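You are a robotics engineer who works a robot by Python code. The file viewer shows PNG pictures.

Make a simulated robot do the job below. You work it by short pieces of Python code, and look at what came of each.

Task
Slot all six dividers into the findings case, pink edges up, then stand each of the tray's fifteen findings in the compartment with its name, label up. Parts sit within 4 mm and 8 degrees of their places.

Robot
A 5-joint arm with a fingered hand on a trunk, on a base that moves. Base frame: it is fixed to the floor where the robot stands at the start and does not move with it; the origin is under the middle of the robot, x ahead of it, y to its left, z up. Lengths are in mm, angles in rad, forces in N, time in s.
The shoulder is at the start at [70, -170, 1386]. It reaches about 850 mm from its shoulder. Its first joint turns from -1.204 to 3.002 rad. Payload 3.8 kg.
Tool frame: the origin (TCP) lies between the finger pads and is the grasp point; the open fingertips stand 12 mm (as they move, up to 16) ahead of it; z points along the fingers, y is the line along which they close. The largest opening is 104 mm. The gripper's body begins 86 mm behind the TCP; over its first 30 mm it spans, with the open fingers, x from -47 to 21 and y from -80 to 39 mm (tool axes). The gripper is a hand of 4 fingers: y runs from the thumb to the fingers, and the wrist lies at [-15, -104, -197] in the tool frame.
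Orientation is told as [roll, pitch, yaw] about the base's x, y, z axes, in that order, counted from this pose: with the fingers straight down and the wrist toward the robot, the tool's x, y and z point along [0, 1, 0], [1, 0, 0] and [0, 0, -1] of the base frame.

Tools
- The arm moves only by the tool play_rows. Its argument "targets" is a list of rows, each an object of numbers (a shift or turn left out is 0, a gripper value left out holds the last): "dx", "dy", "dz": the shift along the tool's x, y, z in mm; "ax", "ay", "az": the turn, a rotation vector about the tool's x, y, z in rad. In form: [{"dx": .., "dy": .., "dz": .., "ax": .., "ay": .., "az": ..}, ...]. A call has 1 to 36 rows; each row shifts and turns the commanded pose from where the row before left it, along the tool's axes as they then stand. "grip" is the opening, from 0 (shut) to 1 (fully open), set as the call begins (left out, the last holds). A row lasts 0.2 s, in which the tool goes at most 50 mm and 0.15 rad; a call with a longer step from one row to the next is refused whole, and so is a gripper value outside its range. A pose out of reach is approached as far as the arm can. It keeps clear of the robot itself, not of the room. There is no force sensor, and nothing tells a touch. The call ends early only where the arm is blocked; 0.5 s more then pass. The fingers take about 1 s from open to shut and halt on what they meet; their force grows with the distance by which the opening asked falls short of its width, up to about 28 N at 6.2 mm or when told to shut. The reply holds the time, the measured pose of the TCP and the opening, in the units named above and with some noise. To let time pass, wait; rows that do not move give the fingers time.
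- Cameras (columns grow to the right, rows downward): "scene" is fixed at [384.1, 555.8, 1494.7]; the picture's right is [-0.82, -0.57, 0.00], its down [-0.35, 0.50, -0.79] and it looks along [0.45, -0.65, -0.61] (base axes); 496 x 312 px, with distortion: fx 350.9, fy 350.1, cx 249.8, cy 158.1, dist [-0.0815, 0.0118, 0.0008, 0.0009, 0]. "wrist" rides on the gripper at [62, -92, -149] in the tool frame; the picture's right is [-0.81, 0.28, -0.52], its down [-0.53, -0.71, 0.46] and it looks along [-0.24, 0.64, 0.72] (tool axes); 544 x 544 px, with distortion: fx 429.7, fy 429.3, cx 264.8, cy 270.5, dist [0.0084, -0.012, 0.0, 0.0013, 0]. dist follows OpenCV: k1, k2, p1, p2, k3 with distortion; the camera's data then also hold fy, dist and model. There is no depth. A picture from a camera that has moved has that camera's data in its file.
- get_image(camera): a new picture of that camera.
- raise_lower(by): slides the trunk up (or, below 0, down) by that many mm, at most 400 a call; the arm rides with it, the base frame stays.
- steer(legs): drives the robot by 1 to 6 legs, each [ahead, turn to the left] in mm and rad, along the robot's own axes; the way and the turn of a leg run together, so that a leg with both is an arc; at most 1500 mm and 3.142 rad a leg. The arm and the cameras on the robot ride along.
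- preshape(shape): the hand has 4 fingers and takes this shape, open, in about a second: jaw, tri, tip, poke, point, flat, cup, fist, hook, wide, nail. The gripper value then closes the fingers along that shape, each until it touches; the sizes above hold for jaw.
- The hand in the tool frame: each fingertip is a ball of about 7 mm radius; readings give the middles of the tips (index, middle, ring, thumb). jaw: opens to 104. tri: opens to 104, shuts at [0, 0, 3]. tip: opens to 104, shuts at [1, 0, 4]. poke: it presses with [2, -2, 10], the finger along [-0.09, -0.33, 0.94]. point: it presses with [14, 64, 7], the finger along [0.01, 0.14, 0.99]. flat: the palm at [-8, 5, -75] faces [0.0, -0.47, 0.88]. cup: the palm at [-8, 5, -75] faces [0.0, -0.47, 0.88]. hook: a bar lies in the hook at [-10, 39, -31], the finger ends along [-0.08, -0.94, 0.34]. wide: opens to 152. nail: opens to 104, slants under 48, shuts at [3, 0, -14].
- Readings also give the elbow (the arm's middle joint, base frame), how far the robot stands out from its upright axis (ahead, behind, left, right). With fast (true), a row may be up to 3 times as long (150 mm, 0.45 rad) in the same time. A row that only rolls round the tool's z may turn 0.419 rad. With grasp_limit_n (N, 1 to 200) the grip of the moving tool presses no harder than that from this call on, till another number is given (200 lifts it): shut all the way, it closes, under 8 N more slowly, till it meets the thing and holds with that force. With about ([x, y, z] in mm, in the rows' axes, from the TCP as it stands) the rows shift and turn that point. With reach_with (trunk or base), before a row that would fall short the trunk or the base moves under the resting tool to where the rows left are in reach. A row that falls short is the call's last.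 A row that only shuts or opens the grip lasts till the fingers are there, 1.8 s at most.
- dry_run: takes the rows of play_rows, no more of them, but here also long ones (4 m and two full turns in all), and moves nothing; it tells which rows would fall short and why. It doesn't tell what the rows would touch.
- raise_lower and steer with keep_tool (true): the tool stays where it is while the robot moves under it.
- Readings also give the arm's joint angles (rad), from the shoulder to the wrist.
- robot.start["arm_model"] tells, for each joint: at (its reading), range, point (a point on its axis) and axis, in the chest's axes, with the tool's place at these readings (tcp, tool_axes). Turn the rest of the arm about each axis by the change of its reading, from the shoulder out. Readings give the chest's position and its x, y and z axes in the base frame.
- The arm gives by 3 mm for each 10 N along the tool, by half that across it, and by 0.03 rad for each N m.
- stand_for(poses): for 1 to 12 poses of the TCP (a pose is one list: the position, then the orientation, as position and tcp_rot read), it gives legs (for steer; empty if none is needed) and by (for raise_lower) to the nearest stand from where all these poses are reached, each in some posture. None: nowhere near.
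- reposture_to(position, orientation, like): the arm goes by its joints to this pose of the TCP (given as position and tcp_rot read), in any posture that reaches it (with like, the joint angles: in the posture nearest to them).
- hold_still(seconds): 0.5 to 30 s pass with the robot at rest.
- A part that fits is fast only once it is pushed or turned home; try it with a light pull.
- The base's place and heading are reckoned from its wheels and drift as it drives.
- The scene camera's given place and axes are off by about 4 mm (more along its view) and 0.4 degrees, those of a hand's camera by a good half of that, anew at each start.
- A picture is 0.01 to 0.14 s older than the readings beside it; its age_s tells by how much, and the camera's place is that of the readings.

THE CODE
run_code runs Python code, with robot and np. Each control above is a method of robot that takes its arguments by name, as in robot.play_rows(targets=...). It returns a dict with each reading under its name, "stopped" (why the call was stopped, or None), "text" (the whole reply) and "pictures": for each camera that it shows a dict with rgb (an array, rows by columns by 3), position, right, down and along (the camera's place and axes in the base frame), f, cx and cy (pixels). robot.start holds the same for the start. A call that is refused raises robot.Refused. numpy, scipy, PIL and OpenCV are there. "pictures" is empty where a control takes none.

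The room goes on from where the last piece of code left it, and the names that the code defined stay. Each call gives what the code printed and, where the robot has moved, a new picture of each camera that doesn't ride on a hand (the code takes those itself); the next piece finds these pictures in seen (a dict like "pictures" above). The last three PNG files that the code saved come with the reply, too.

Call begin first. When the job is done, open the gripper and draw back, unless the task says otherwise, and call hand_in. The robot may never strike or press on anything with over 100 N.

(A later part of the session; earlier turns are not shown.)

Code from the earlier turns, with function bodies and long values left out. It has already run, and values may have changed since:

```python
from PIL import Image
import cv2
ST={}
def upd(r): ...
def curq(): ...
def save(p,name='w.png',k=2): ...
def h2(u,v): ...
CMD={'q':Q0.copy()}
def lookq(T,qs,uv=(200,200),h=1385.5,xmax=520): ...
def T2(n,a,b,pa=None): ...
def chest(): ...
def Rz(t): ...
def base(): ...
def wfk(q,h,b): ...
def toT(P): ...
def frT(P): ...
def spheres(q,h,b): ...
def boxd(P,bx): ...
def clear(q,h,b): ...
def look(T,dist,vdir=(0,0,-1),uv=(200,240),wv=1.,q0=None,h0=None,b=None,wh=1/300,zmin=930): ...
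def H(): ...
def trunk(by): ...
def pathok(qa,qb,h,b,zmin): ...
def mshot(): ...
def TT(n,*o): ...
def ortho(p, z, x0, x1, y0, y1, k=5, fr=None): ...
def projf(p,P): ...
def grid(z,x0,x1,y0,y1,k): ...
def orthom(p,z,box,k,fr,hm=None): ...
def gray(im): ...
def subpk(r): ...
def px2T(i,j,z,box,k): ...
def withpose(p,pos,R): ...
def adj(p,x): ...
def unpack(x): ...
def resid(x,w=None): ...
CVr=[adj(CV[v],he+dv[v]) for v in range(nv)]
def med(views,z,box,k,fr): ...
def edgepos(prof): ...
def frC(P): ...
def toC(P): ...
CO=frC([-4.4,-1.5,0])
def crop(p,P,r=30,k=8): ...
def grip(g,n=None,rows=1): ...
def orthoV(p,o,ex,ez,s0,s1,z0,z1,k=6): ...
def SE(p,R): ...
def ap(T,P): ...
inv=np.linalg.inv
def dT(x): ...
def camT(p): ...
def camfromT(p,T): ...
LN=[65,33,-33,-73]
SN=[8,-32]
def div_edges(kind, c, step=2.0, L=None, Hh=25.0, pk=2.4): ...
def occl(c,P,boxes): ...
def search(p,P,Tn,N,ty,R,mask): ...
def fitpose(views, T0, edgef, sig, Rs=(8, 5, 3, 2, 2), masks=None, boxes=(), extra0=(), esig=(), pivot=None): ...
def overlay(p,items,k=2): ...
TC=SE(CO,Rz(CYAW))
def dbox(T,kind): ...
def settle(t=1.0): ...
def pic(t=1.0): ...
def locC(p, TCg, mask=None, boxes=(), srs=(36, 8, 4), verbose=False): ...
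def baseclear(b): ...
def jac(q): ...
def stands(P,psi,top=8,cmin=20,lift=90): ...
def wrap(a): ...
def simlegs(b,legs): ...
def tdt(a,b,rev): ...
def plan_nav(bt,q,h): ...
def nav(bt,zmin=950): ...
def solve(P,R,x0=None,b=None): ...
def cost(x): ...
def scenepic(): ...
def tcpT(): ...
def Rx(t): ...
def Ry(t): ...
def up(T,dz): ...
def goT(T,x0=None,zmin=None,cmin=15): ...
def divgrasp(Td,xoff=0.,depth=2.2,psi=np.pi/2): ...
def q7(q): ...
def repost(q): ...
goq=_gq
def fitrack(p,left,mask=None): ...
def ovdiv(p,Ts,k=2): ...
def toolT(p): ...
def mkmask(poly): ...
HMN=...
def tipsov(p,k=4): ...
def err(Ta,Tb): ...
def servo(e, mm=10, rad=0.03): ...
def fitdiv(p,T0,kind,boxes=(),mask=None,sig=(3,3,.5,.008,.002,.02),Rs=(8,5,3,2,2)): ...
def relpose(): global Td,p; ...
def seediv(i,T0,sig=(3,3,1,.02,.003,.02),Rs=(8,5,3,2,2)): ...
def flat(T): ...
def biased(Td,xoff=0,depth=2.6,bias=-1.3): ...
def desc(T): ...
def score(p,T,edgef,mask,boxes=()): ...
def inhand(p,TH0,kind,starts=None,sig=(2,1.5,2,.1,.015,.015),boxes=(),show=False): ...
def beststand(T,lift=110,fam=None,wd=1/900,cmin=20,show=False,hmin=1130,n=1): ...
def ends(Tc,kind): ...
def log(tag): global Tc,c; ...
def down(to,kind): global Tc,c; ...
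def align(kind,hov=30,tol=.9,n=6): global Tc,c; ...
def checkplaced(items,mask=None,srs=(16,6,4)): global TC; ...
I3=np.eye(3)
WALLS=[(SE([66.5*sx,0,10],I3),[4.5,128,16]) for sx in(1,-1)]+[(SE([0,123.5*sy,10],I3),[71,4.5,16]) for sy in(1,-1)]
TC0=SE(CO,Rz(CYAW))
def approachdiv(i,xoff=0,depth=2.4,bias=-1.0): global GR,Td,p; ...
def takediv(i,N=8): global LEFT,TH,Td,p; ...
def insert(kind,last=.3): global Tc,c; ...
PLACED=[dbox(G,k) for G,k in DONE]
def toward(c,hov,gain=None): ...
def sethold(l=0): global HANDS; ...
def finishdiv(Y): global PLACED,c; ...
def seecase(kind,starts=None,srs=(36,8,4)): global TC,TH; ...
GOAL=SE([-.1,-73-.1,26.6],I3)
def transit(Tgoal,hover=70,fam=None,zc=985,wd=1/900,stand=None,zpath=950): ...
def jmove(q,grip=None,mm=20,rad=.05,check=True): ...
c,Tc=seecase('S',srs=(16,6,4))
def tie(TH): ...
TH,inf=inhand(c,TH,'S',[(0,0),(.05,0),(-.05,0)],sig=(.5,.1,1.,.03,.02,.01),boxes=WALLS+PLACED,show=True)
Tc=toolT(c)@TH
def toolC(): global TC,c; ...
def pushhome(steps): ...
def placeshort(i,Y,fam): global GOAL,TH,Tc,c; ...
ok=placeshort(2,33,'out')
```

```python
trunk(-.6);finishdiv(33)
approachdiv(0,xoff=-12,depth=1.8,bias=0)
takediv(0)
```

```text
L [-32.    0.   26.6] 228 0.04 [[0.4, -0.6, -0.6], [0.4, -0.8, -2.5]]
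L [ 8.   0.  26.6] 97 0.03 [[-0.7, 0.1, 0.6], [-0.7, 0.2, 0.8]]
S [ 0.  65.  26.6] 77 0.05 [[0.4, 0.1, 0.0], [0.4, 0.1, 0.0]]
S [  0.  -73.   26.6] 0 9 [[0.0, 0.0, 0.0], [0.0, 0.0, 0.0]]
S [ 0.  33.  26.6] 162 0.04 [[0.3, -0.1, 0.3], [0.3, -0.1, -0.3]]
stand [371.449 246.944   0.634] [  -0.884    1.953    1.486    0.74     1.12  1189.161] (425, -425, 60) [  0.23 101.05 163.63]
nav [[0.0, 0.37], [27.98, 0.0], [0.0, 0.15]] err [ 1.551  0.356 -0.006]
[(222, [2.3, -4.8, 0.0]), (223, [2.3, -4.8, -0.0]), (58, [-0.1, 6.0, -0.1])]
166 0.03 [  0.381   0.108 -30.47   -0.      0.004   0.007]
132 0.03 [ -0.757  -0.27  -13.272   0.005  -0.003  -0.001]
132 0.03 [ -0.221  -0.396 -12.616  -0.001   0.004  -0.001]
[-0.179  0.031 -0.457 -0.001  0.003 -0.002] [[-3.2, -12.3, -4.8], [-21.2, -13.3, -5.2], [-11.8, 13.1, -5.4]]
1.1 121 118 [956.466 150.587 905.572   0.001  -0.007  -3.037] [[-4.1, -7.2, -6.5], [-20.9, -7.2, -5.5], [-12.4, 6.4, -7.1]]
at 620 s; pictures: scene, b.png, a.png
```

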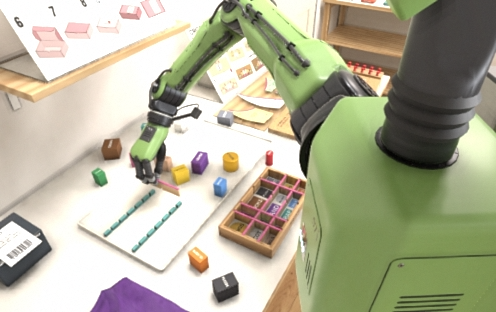

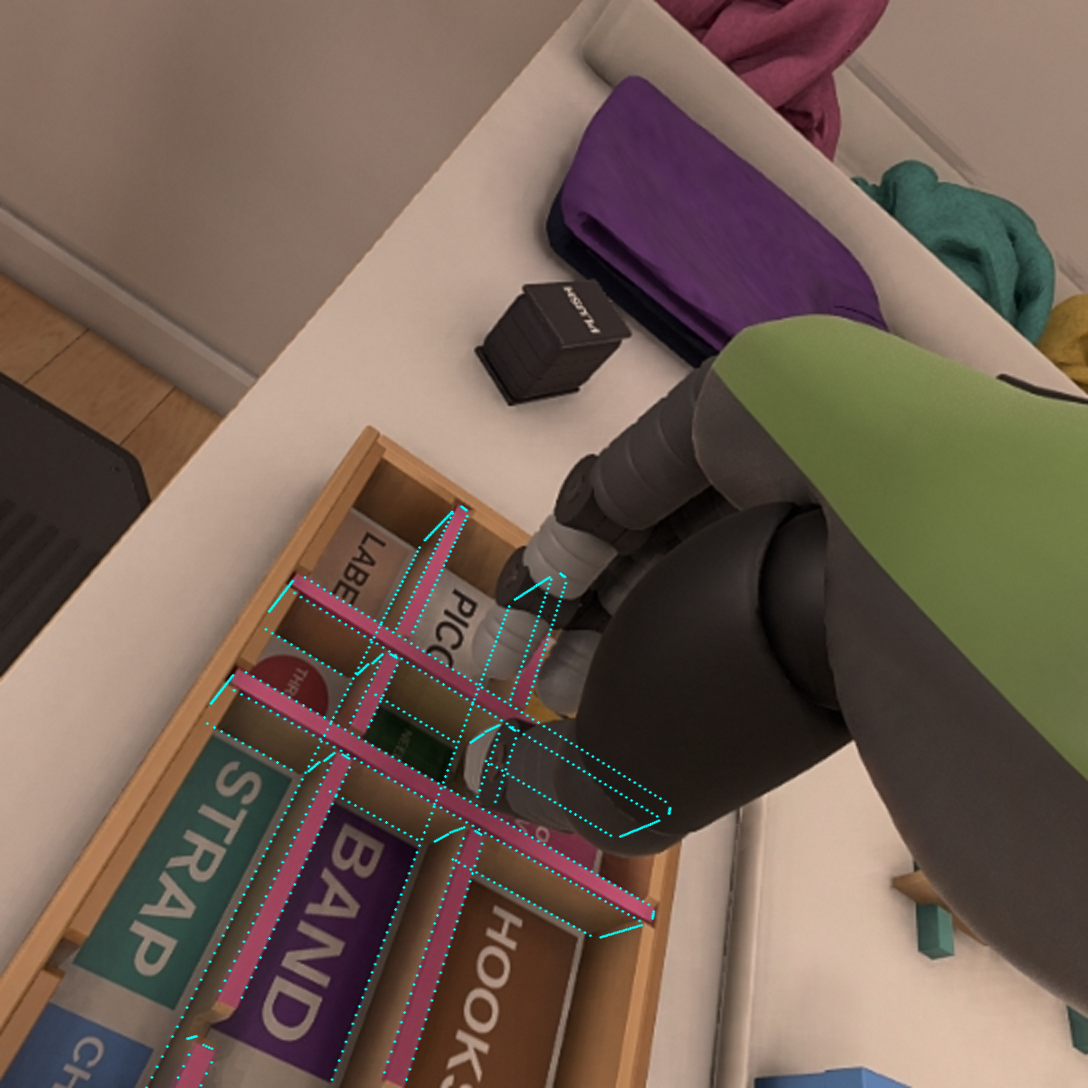

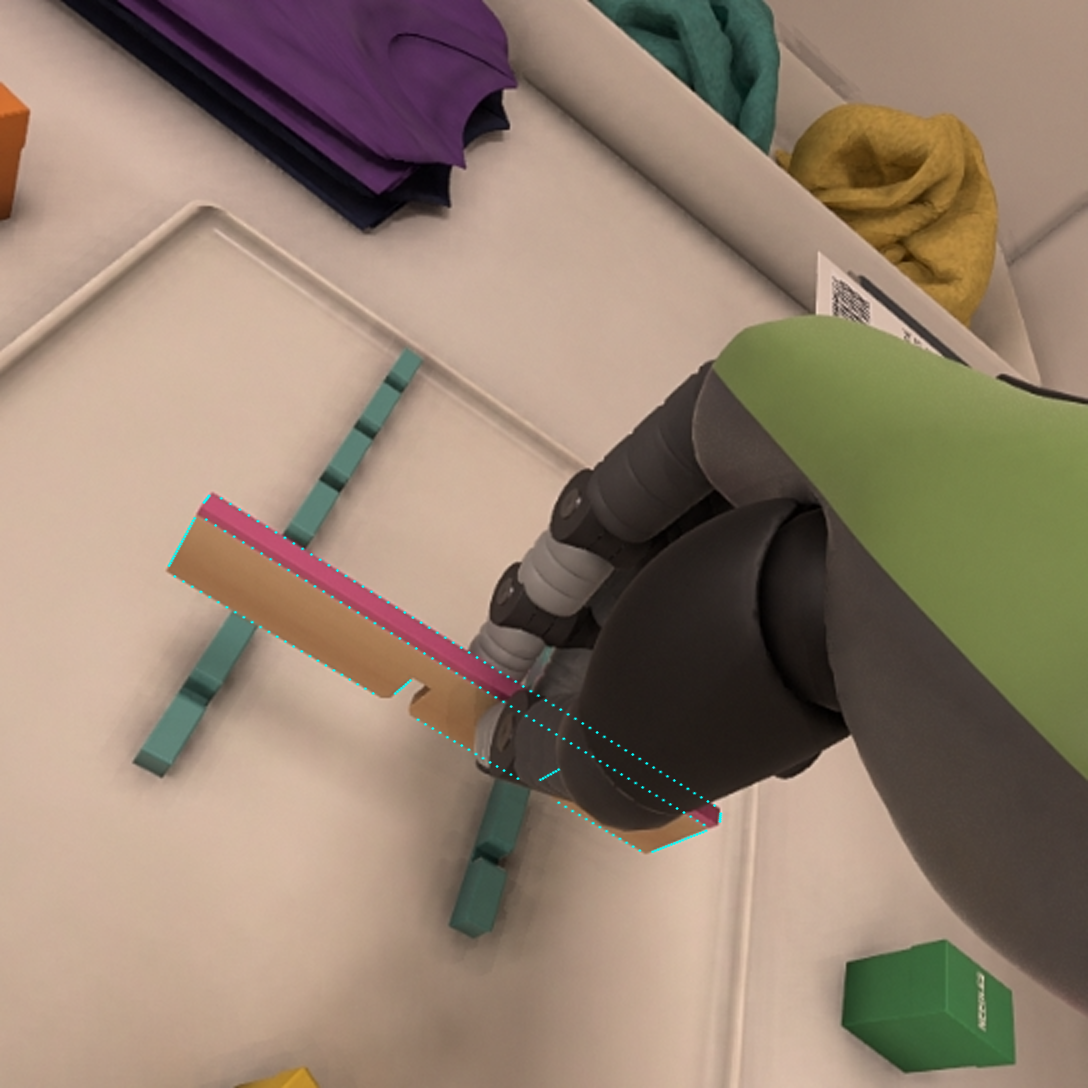

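```python
ok=placeshort(0,-33,None)
```

```text
stand [334.371 292.78    0.379] [  -0.498    0.7      2.127   -1.92     2.083 1322.771] (225, -425, -105) [  0.27  55.99 177.28]
nav [[0.0, 0.23], [180.21, 0.0], [0.0, -0.48], [-80.0, 0.0]] err [ 0.229  1.92  -0.002]
div 120 0.23 84 case 34 0.045 err [ 0.579 -0.172 56.314 -0.017  0.001 -0.004]
div 121 0.22 87 case 32 0.04 err [ 0.118 -0.559 41.131  0.007  0.007 -0.001]
[[-0.06687376183690219, -0.41587849954513745, 40.67385475821878], [-0.06360477121266683, -0.3171755695970979, 41.590470603393655]]
div 121 0.21 83 case 28 0.041 err [ 0.071 -0.411 30.063  0.002 -0.01   0.011]
    [[0.33, 0.38, 30.73], [0.34, -1.11, 29.4]]
div 119 0.23 77 case 28 0.035 err [-0.544  0.394 30.41  -0.005 -0.01   0.002]
    [[-0.28, 0.4, 31.09], [-0.27, 0.12, 29.73]]
True [[-3.9, -7.7, -6.9], [-21.5, -7.9, -6.2], [-13.1, 6.9, -5.9]]
at 649 s; pictures: scene, a.png
```

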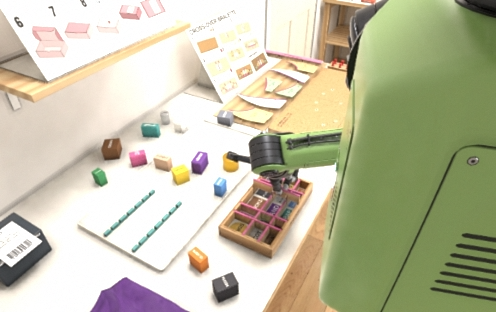

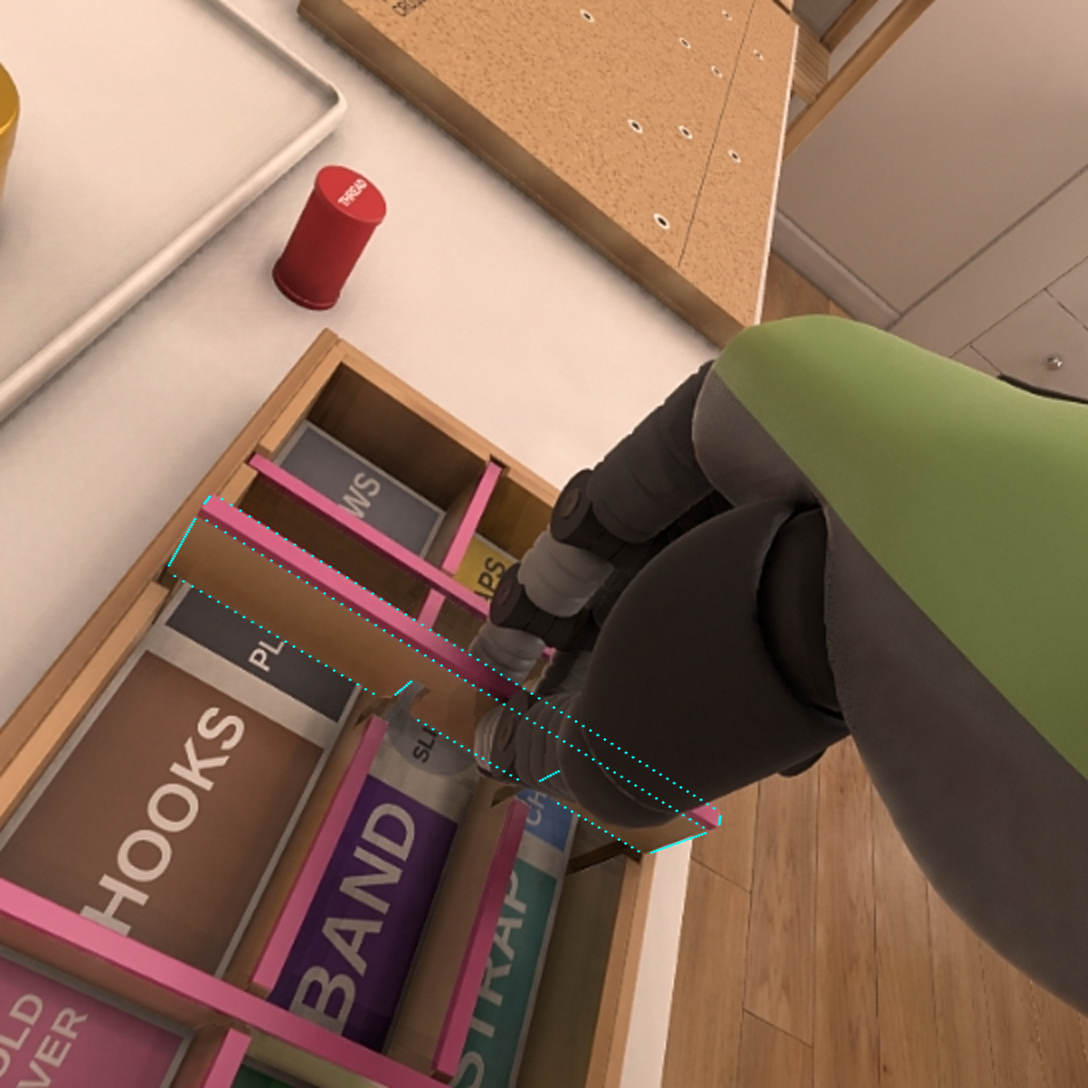

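```python
h=err(Tc,GOAL)[2];pushhome([22-h,-5,-4.5,-4,-4,-2.7,-2])
Image.fromarray(ovdiv(c,{0:toolT(c)@TH})).save('a.png')
```

```text
-8.41039543918506 26 [-0.079 -0.044 -8.206 -0.001 -0.     0.   ] top 48.8 [[7.9, 6.7, 4.2], [-9.7, 6.9, 3.9]]
-5 25 [ 0.135 -0.168 -4.812  0.     0.    -0.   ] top 44.0 [[8.8, 6.8, 4.0], [-9.7, 6.9, 3.9]]
-4.5 24 [-0.061  0.074 -4.48   0.002 -0.     0.   ] top 39.5 [[8.8, 6.8, 4.0], [-9.7, 6.9, 3.9]]
-4 24 [-0.105  0.101 -4.292  0.     0.    -0.   ] top 35.2 [[7.8, 6.9, 4.5], [-9.7, 6.9, 3.9]]
-4 22 [ 0.055 -0.092 -3.918  0.     0.001 -0.   ] top 31.3 [[7.8, 6.9, 4.5], [-9.7, 6.9, 3.9]]
-2.7 21 [ 0.162 -0.142 -3.022 -0.001 -0.001 -0.   ] top 28.3 [[7.8, 6.9, 4.5], [-9.7, 6.9, 3.9]]
-2 19 [-0.013  0.192 -1.177  0.002 -0.    -0.   ] top 27.1 [[7.8, 6.9, 4.5], [-9.7, 6.9, 3.9]]
at 660 s; pictures: scene, a.png
```

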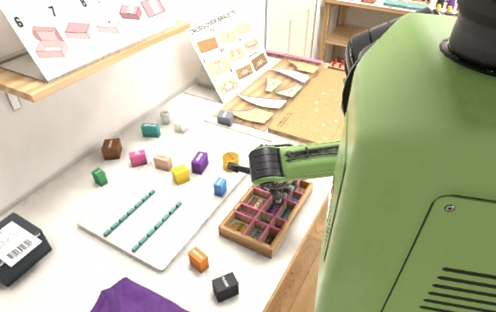

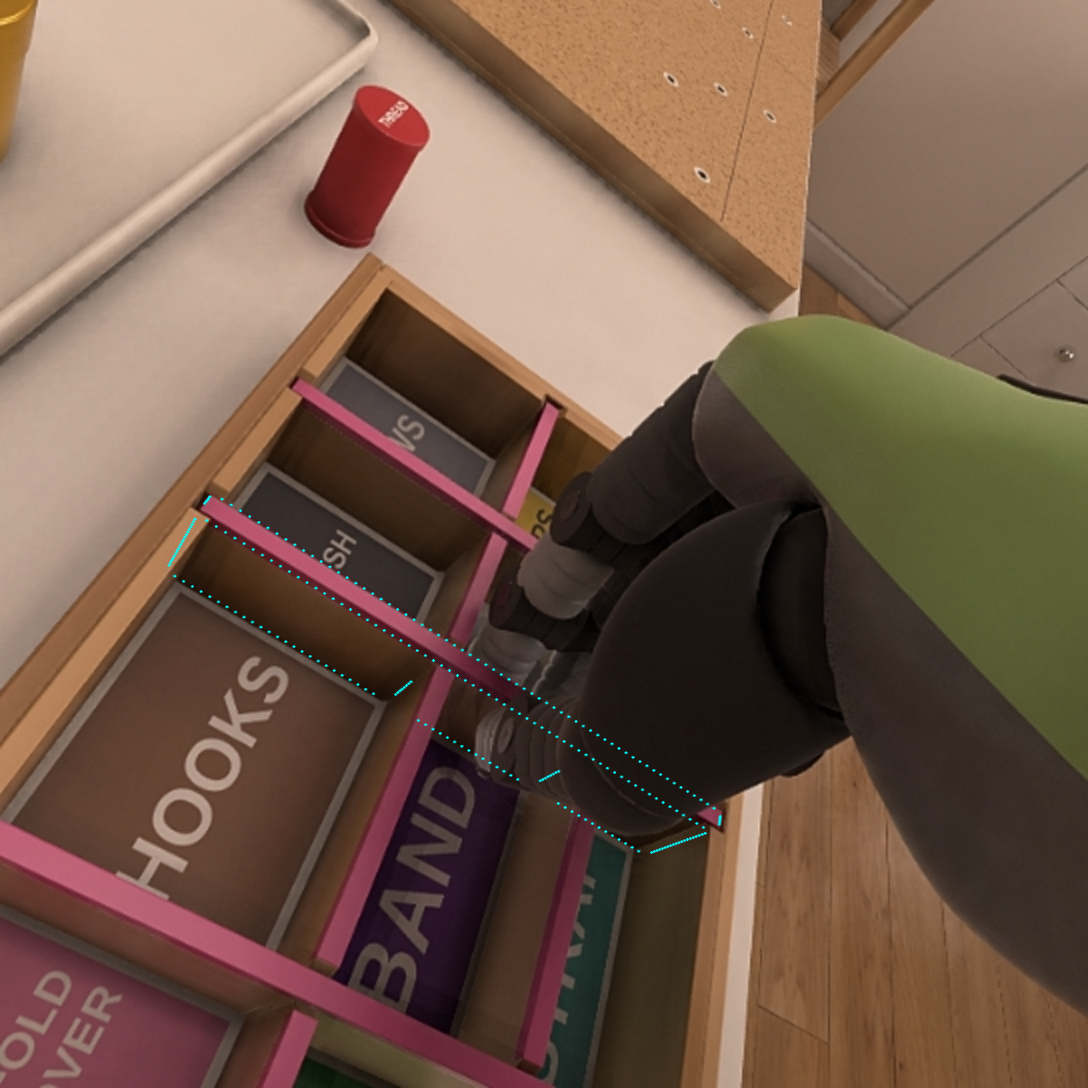

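```python
trunk(-.5);finishdiv(-33)
trunk(min(90,1484-H()))
r=upd(robot.steer(legs=[[-120,0]]));print(r['stopped'],base())
qm=np.array([-0.92,2.1,2.0,-0.1,1.2]);print(pathok(CMD['q'],qm,H(),base(),0));goq(qm,H(),zmin=940)
nav(np.array([190,60,.55]))
GV=[]
for T,vd,d,uv,q5 in[((0,0,15),(0.1,0,-1),330,(200,170),.4),((0,0,15),(.7,0,-1),330,(200,170),.6),((0,0,15),(0,-.2,-1),330,(190,180),-1.6),((0,0,15),(.2,.1,-1),340,(190,200),2.8)]:
    q,h,cc=look(ap(TC,T),d,vd,uv=uv,zmin=955,q0=np.array([-.95,2.2,2.0,-.2,q5]),h0=1350)
    goq(q,h,zmin=935);p=pic();c,ci=locC(p,TC,HMN,PLACED+WALLS);TC=ci['TC'];GV.append(c);print(ci['n'],ci['med'],ci['x'][:3])
save(GV[0],'a.png');save(GV[3],'b.png')
```

```text
L [-32.    0.   26.6] 94 0.04 [[0.2, 0.1, -0.7], [0.2, 0.3, 0.6]]
L [ 8.   0.  26.6] 217 0.02 [[-0.3, 0.7, -2.2], [-0.3, 0.6, -0.3]]
S [ 0.  65.  26.6] 0 9 [[0.0, 0.0, 0.0], [0.0, 0.0, 0.0]]
S [  0.  -73.   26.6] 122 0.05 [[0.1, -0.2, 0.1], [0.1, -0.1, 0.1]]
S [ 0.  33.  26.6] 97 0.16 [[-0.1, 0.2, -0.1], [-0.1, -0.2, 0.4]]
S [  0.  -33.   26.6] 166 0.23 [[-0.3, -0.3, 0.0], [-0.3, -0.2, 0.5]]
None [224.5   250.9     0.377]
(201.48044782313198, np.float64(997.5705138041417))
nav [[80.0, 0.0], [0.0, 0.74], [-244.06, 0.0], [0.0, -0.57]] err [-5.     0.    -0.002]
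87 0.043 [1.    0.224 0.387]
Traceback (most recent call last):
  File "code82", line 10, in <module>
    goq(q,h,zmin=935);p=pic();c,ci=locC(p,TC,HMN,PLACED+WALLS);TC=ci['TC'];GV.append(c);print(ci['n'],ci['med'],ci['x'][:3])
                                                                  ~~^^^^^^
KeyError: 'TC'
at 702 s; pictures: scene, b.png
```

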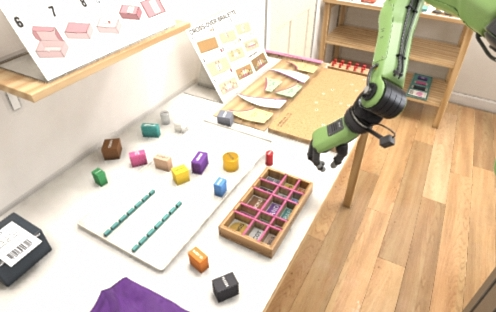

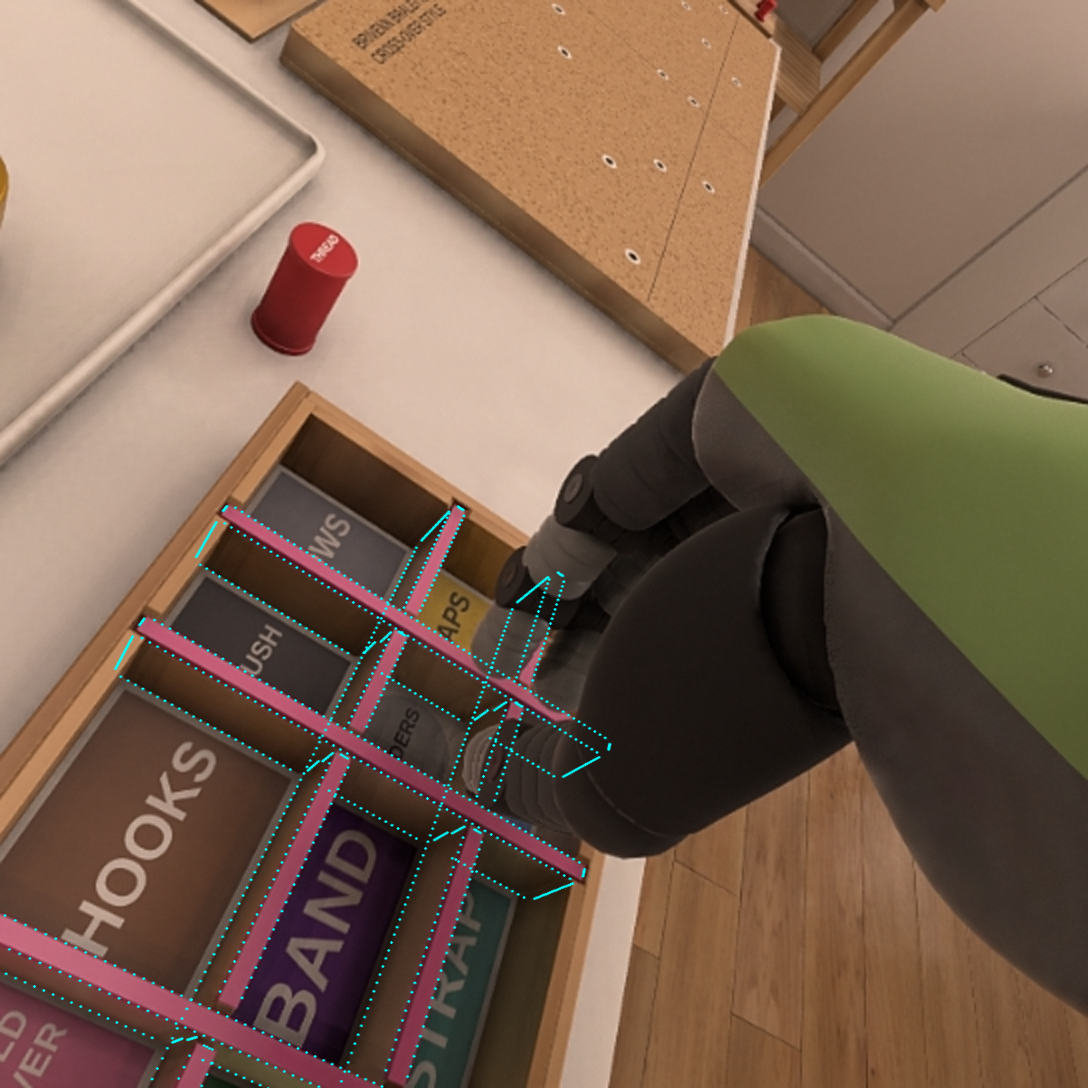

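```python
ZT=26.7
def grid_edges(c,step=2.5,OX=71.,OY=128.,ZW=26.7,ZB=-7.,rim=True):
    E=[]
    def seg(p0,p1,n,ty,st=step):
        p0=np.array(p0,float);p1=np.array(p1,float);l=np.linalg.norm(p1-p0);m=max(1,int(l/st))
        for t in(np.arange(m)+.5)/m:E.append((p0+(p1-p0)*t,(p1-p0)/l,np.array(n,float),ty))
    ys=[-118,-78,-68,-38,-28,28,38,60,70,118];xs=[-61,-37,-27,3,13,61]
    for X in SN:
        s_=1 if c[0]>X else -1
        for a,b in zip(ys[::2],ys[1::2]):
            seg((X-2*s_,a,ZT),(X-2*s_,b,ZT),(-s_,0,0),1);seg((X+2*s_,a,ZT-2.9),(X+2*s_,b,ZT-2.9),(s_,0,0),1)
    for Y in LN:
        s_=1 if c[1]>Y else -1
        for a,b in zip(xs[::2],xs[1::2]):
            seg((a,Y-2*s_,ZT),(b,Y-2*s_,ZT),(0,-s_,0),1);seg((a,Y+2*s_,ZT-2.9),(b,Y+2*s_,ZT-2.9),(0,s_,0),1)
    if rim:
        for s_ in(1,-1):
            if c[0]*s_<70: seg((s_*OX,-120,ZW),(s_*OX,120,ZW),(s_,0,0),0,4)
            if c[1]*s_<127: seg((-64,s_*OY,ZW),(64,s_*OY,ZW),(0,s_,0),0,4)
    return [np.array(v) for v in zip(*E)]
c0=camfromT(p,inv(TC)@camT(p))
for cc in[GV[0]]+[camfromT(a,inv(TC0)@camT(a)) for a in(CVr[0],CVr[13],CVr[19],CVr[3])][:0]:
    T,inf=fitpose([cc],np.eye(4),lambda c,OX,OY:grid_edges(c,OX=OX,OY=OY),[2,2,2,.005,.005,.005],masks=[HMN],boxes=PLACED,extra0=[71,128],esig=[2,2],Rs=(4,3,2,2));print(inf)
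T,inf=fitpose([c0],np.eye(4),lambda c,OX,OY:grid_edges(c,OX=OX,OY=OY),[2,2,2,.005,.005,.005],masks=[HMN],extra0=[71,128],esig=[2,2],Rs=(4,3,2,2));print(inf)
T,inf=fitpose([GV[0]],np.eye(4),lambda c,OX,OY:grid_edges(c,OX=OX,OY=OY),[2,2,2,.005,.005,.005],masks=[HMN],extra0=[71,128],esig=[2,2],Rs=(4,3,2,2));print(inf)
Image.fromarray(overlay(GV[0],[(grid_edges(GV[0]['position'])[0],(0,255,255))],3)[:1100]).save('a.png')
```

```text
{'n': 609, 'med': 0.041454368864090825, 'inl': 0.9688013136288999, 'dx': array([-0.288, -0.198,  1.758,  0.003, -0.006,  0.   , -0.08 , -0.274]), 'sd': array([0.078, 0.047, 0.15 , 0.002, 0.003, 0.   , 0.083, 0.186]), 'extra': array([ 70.92 , 127.726])}
{'n': 606, 'med': 0.22665998861914896, 'inl': 0.9273927392739274, 'dx': array([-2.125,  1.406,  0.684,  0.002,  0.004,  0.002,  1.168,  0.   ]), 'sd': array([0.132, 0.041, 0.124, 0.001, 0.002, 0.001, 0.222, 2.   ]), 'extra': array([ 72.168, 128.   ])}
{'n': 668, 'med': 0.045016780619123314, 'inl': 0.9790419161676647, 'dx': array([-0.26 , -0.18 ,  1.698,  0.004, -0.006,  0.   , -0.087, -0.272]), 'sd': array([0.074, 0.045, 0.139, 0.002, 0.003, 0.   , 0.081, 0.184]), 'extra': array([ 70.913, 127.728])}
at 702 s; pictures: a.png
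```

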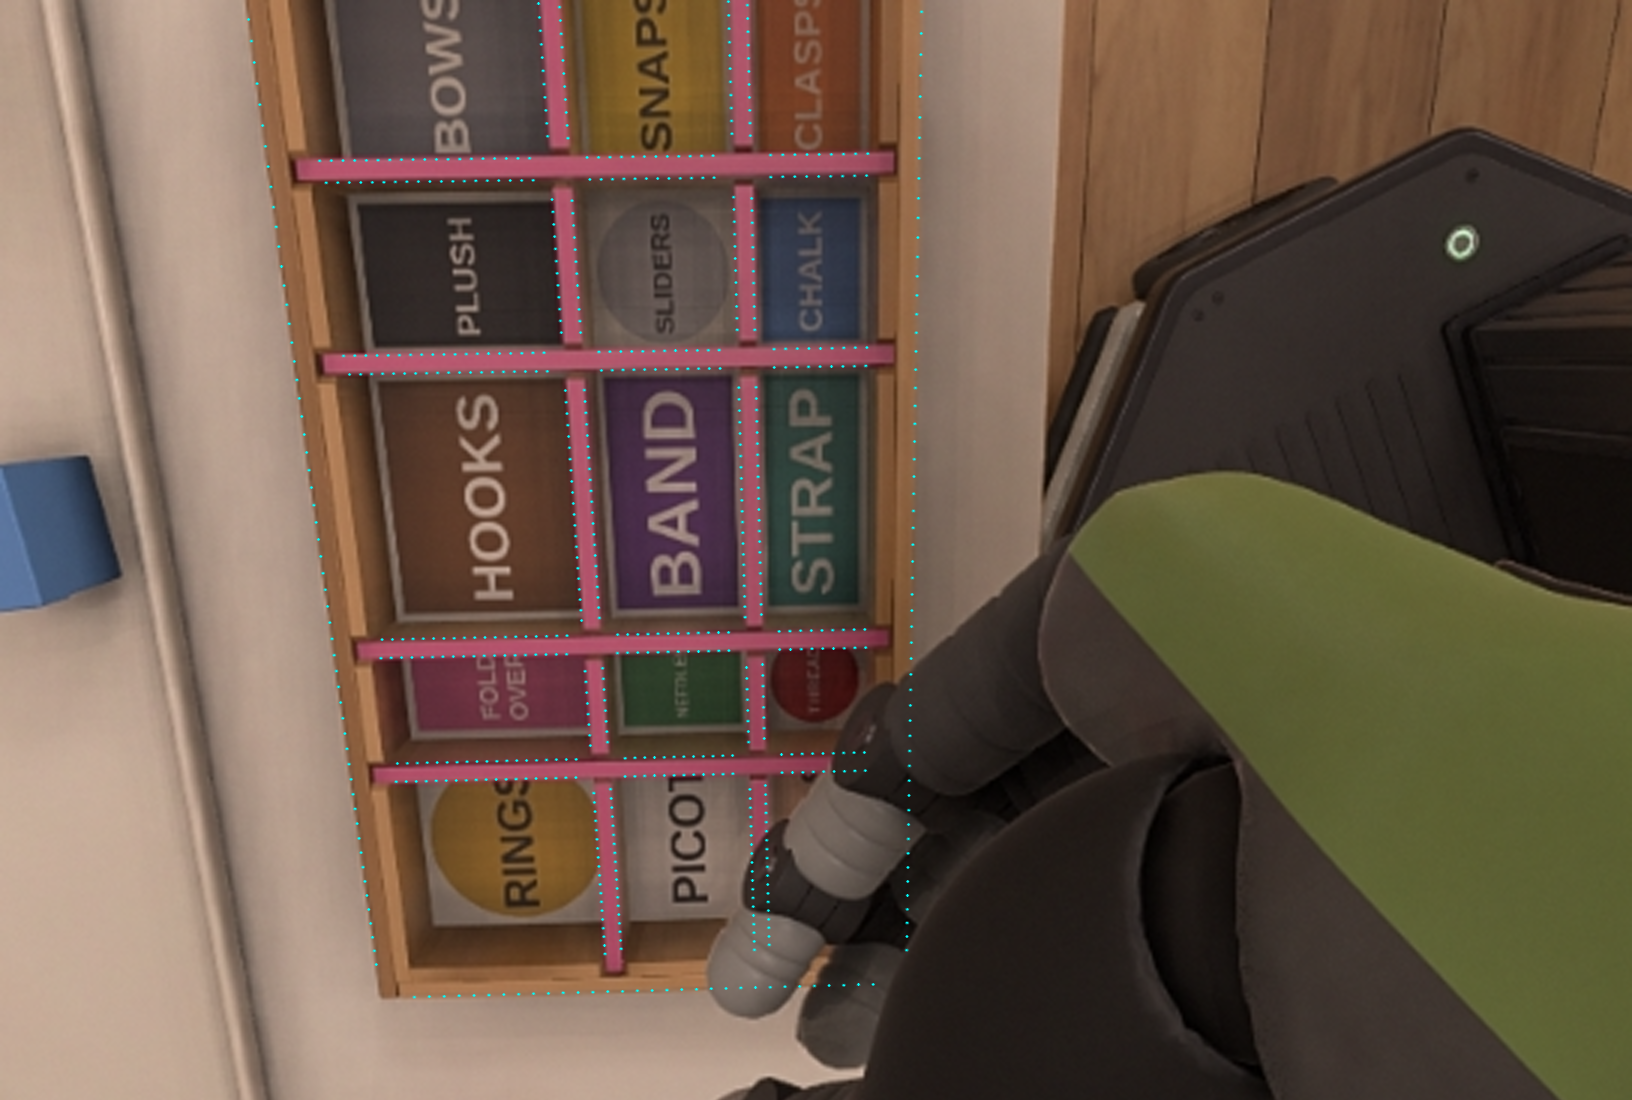

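```python
def locG(p,mask=None,boxes=(),wide=False):
    global TC
    mask=HMN if mask is None else mask
    T0=SE([TC[0,3],TC[1,3],CO[2]],Rz(np.arctan2(TC[1,0],TC[0,0])));bx=[(T0@B,h) for B,h in boxes];res=[]
    ef=lambda c:grid_edges(c,OX=71.,OY=127.8)
    for dx,dy in([(a,b) for a in(-7,0,7) for b in(-7,0,7)] if wide else[(0,0)]):
        T,inf=fitpose([p],T0@SE([dx,dy,0],I3),ef,[5,5,.5,.001,.001,.012],masks=[mask],boxes=bx,Rs=(9,5,3,2,2) if wide else(6,3,2,2))
        inf['sc']=score(p,T,ef,mask,bx);res.append((inf['sc'],T,inf))
    sc,T,inf=max(res,key=lambda t:t[0]);inf['shift']=(T[:3,3]-T0[:3,3]).round(1);TC=T
    return camfromT(p,inv(T)@camT(p)),inf
c,inf=locG(p,wide=True);print(inf);GV.append(c)
FV=[]
def survey(lst):
    for T,vd,d,uv,q5 in lst:
        q,h,cc=look(ap(TC,T),d,vd,uv=uv,zmin=960,q0=np.array([-.9,2.1,1.8,0,q5]),h0=1300)
        try: goq(q,h,zmin=940,cmin=30)
        except RuntimeError as e: print('skip',e);continue
        p=pic();FV.append(camfromT(p,inv(TC)@camT(p)));print(round(cc,2),FV[-1]['position'],FV[-1]['along'])
survey([((20,230,20),(.2,.3,-1),300,(200,200),1.),((20,230,20),(-.1,.8,-1),300,(200,200),0.2),((130,-80,20),(.3,0,-1),330,(190,190),2.5),((150,-50,20),(.6,-.3,-1),330,(190,190),2.0)])
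Image.fromarray(np.vstack([np.hstack([cv2.resize(p['rgb'],(760,760)) for p in FV[i:i+2]]) for i in(0,2)])).save('a.png')
```

```text
{'n': 604, 'med': 0.2489868965363678, 'inl': 0.8708609271523179, 'dx': array([-1.968, -5.658,  0.873,  0.001, -0.001,  0.001]), 'sd': array([0.115, 0.036, 0.115, 0.001, 0.001, 0.001]), 'extra': array([], dtype=float64), 'sc': 426.8803844747519, 'shift': array([-2.1,  1.1,  0.9])}
2.37 [-43.541  83.769 312.421] [ 0.18   0.247 -0.952]
2.73 [-66.385  -3.402 233.836] [ 0.49   0.678 -0.548]
1.15 [ -25.195 -126.58   317.132] [ 0.295  0.025 -0.955]
2.44 [-76.389 -59.332 274.811] [ 0.673 -0.2   -0.712]
at 733 s; pictures: scene, a.png
```

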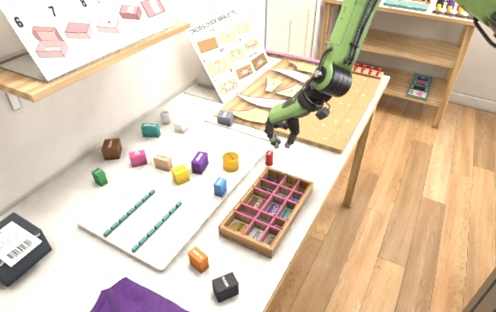

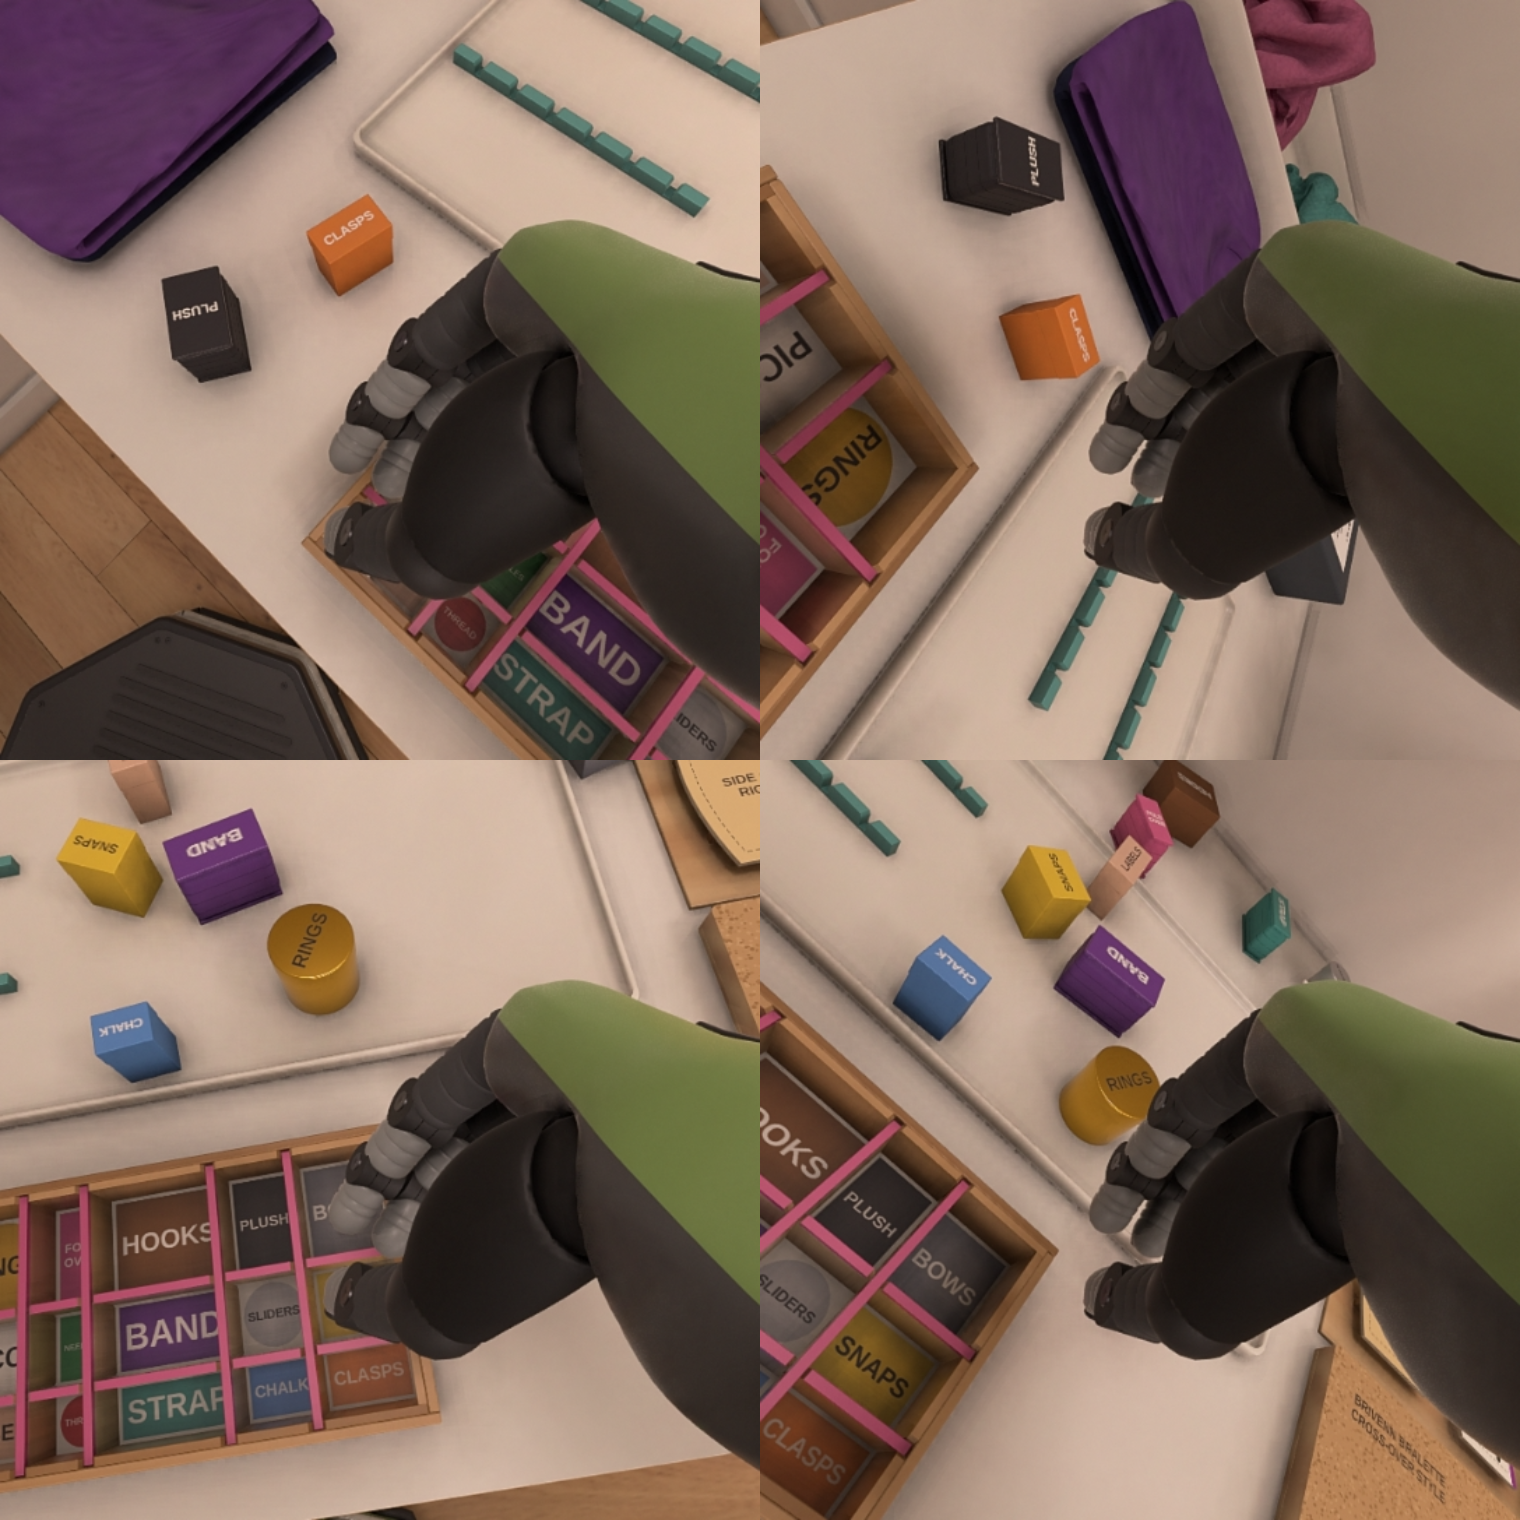

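```python
goq(np.array([-0.92,2.1,2.0,-0.1,1.6]),1370,zmin=940)
nav(np.array([430,20,.55]))
q,h,cc=look(ap(TC,[40,-20,20]),330,(0,0,-1),uv=(200,200),zmin=960,q0=np.array([-.8,1.2,2.2,-.8,2.5]),h0=1420);print(q,h,cc)
n0=len(FV)
survey([((330,60,20),(.5,.1,-1),320,(190,200),2.2),((480,90,20),(1,.3,-1),330,(200,200),2.2),((500,-130,20),(1,-.2,-1),330,(200,200),2.4),((370,-260,20),(.7,-.5,-1),330,(200,200),2.4),((300,-80,20),(.3,0,-1),330,(200,200),2.6),((520,-60,20),(1,0,-.9),360,(200,200),2.6)])
Image.fromarray(np.vstack([np.hstack([p['rgb'] for p in FV[i:i+3]]) for i in(n0,n0+3)])).save('a.png')
```

```text
nav [[0.0, -0.71], [247.74, 0.0], [0.0, 0.71]] err [-1.8    2.2   -0.003]
[-0.617 -0.11   2.404 -1.661  2.243] 1479.9999999883507 0.22999154796308569
0.53 [193.714  -3.105 310.086] [ 0.385 -0.018 -0.923]
skip clearance -30
1.14 [ 244.451 -144.625  237.635] [ 0.817 -0.143 -0.559]
skip clearance 6
skip clearance 27
0.37 [249.882 -84.118 265.563] [ 0.74  -0.143 -0.657]
Traceback (most recent call last):
  File "code85", line 7, in <module>
    Image.fromarray(np.vstack([np.hstack([p['rgb'] for p in FV[i:i+3]]) for i in(n0,n0+3)])).save('a.png')
                               ~~~~~~~~~^^^^^^^^^^^^^^^^^^^^^^^^^^^^^^^
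ValueError: need at least one array to concatenate
at 754 s; pictures: scene
```

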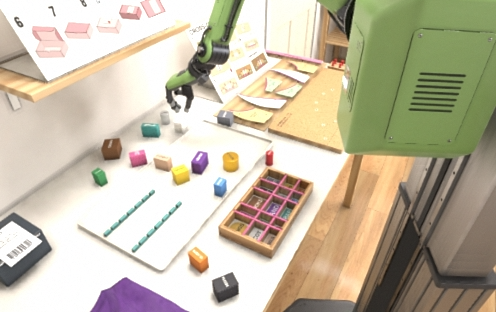

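```python
for p,n in zip(FV[n0:],'abc'):save(p,n+'.png')
```

```text
at 754 s; pictures: a.png, b.png, c.png
```

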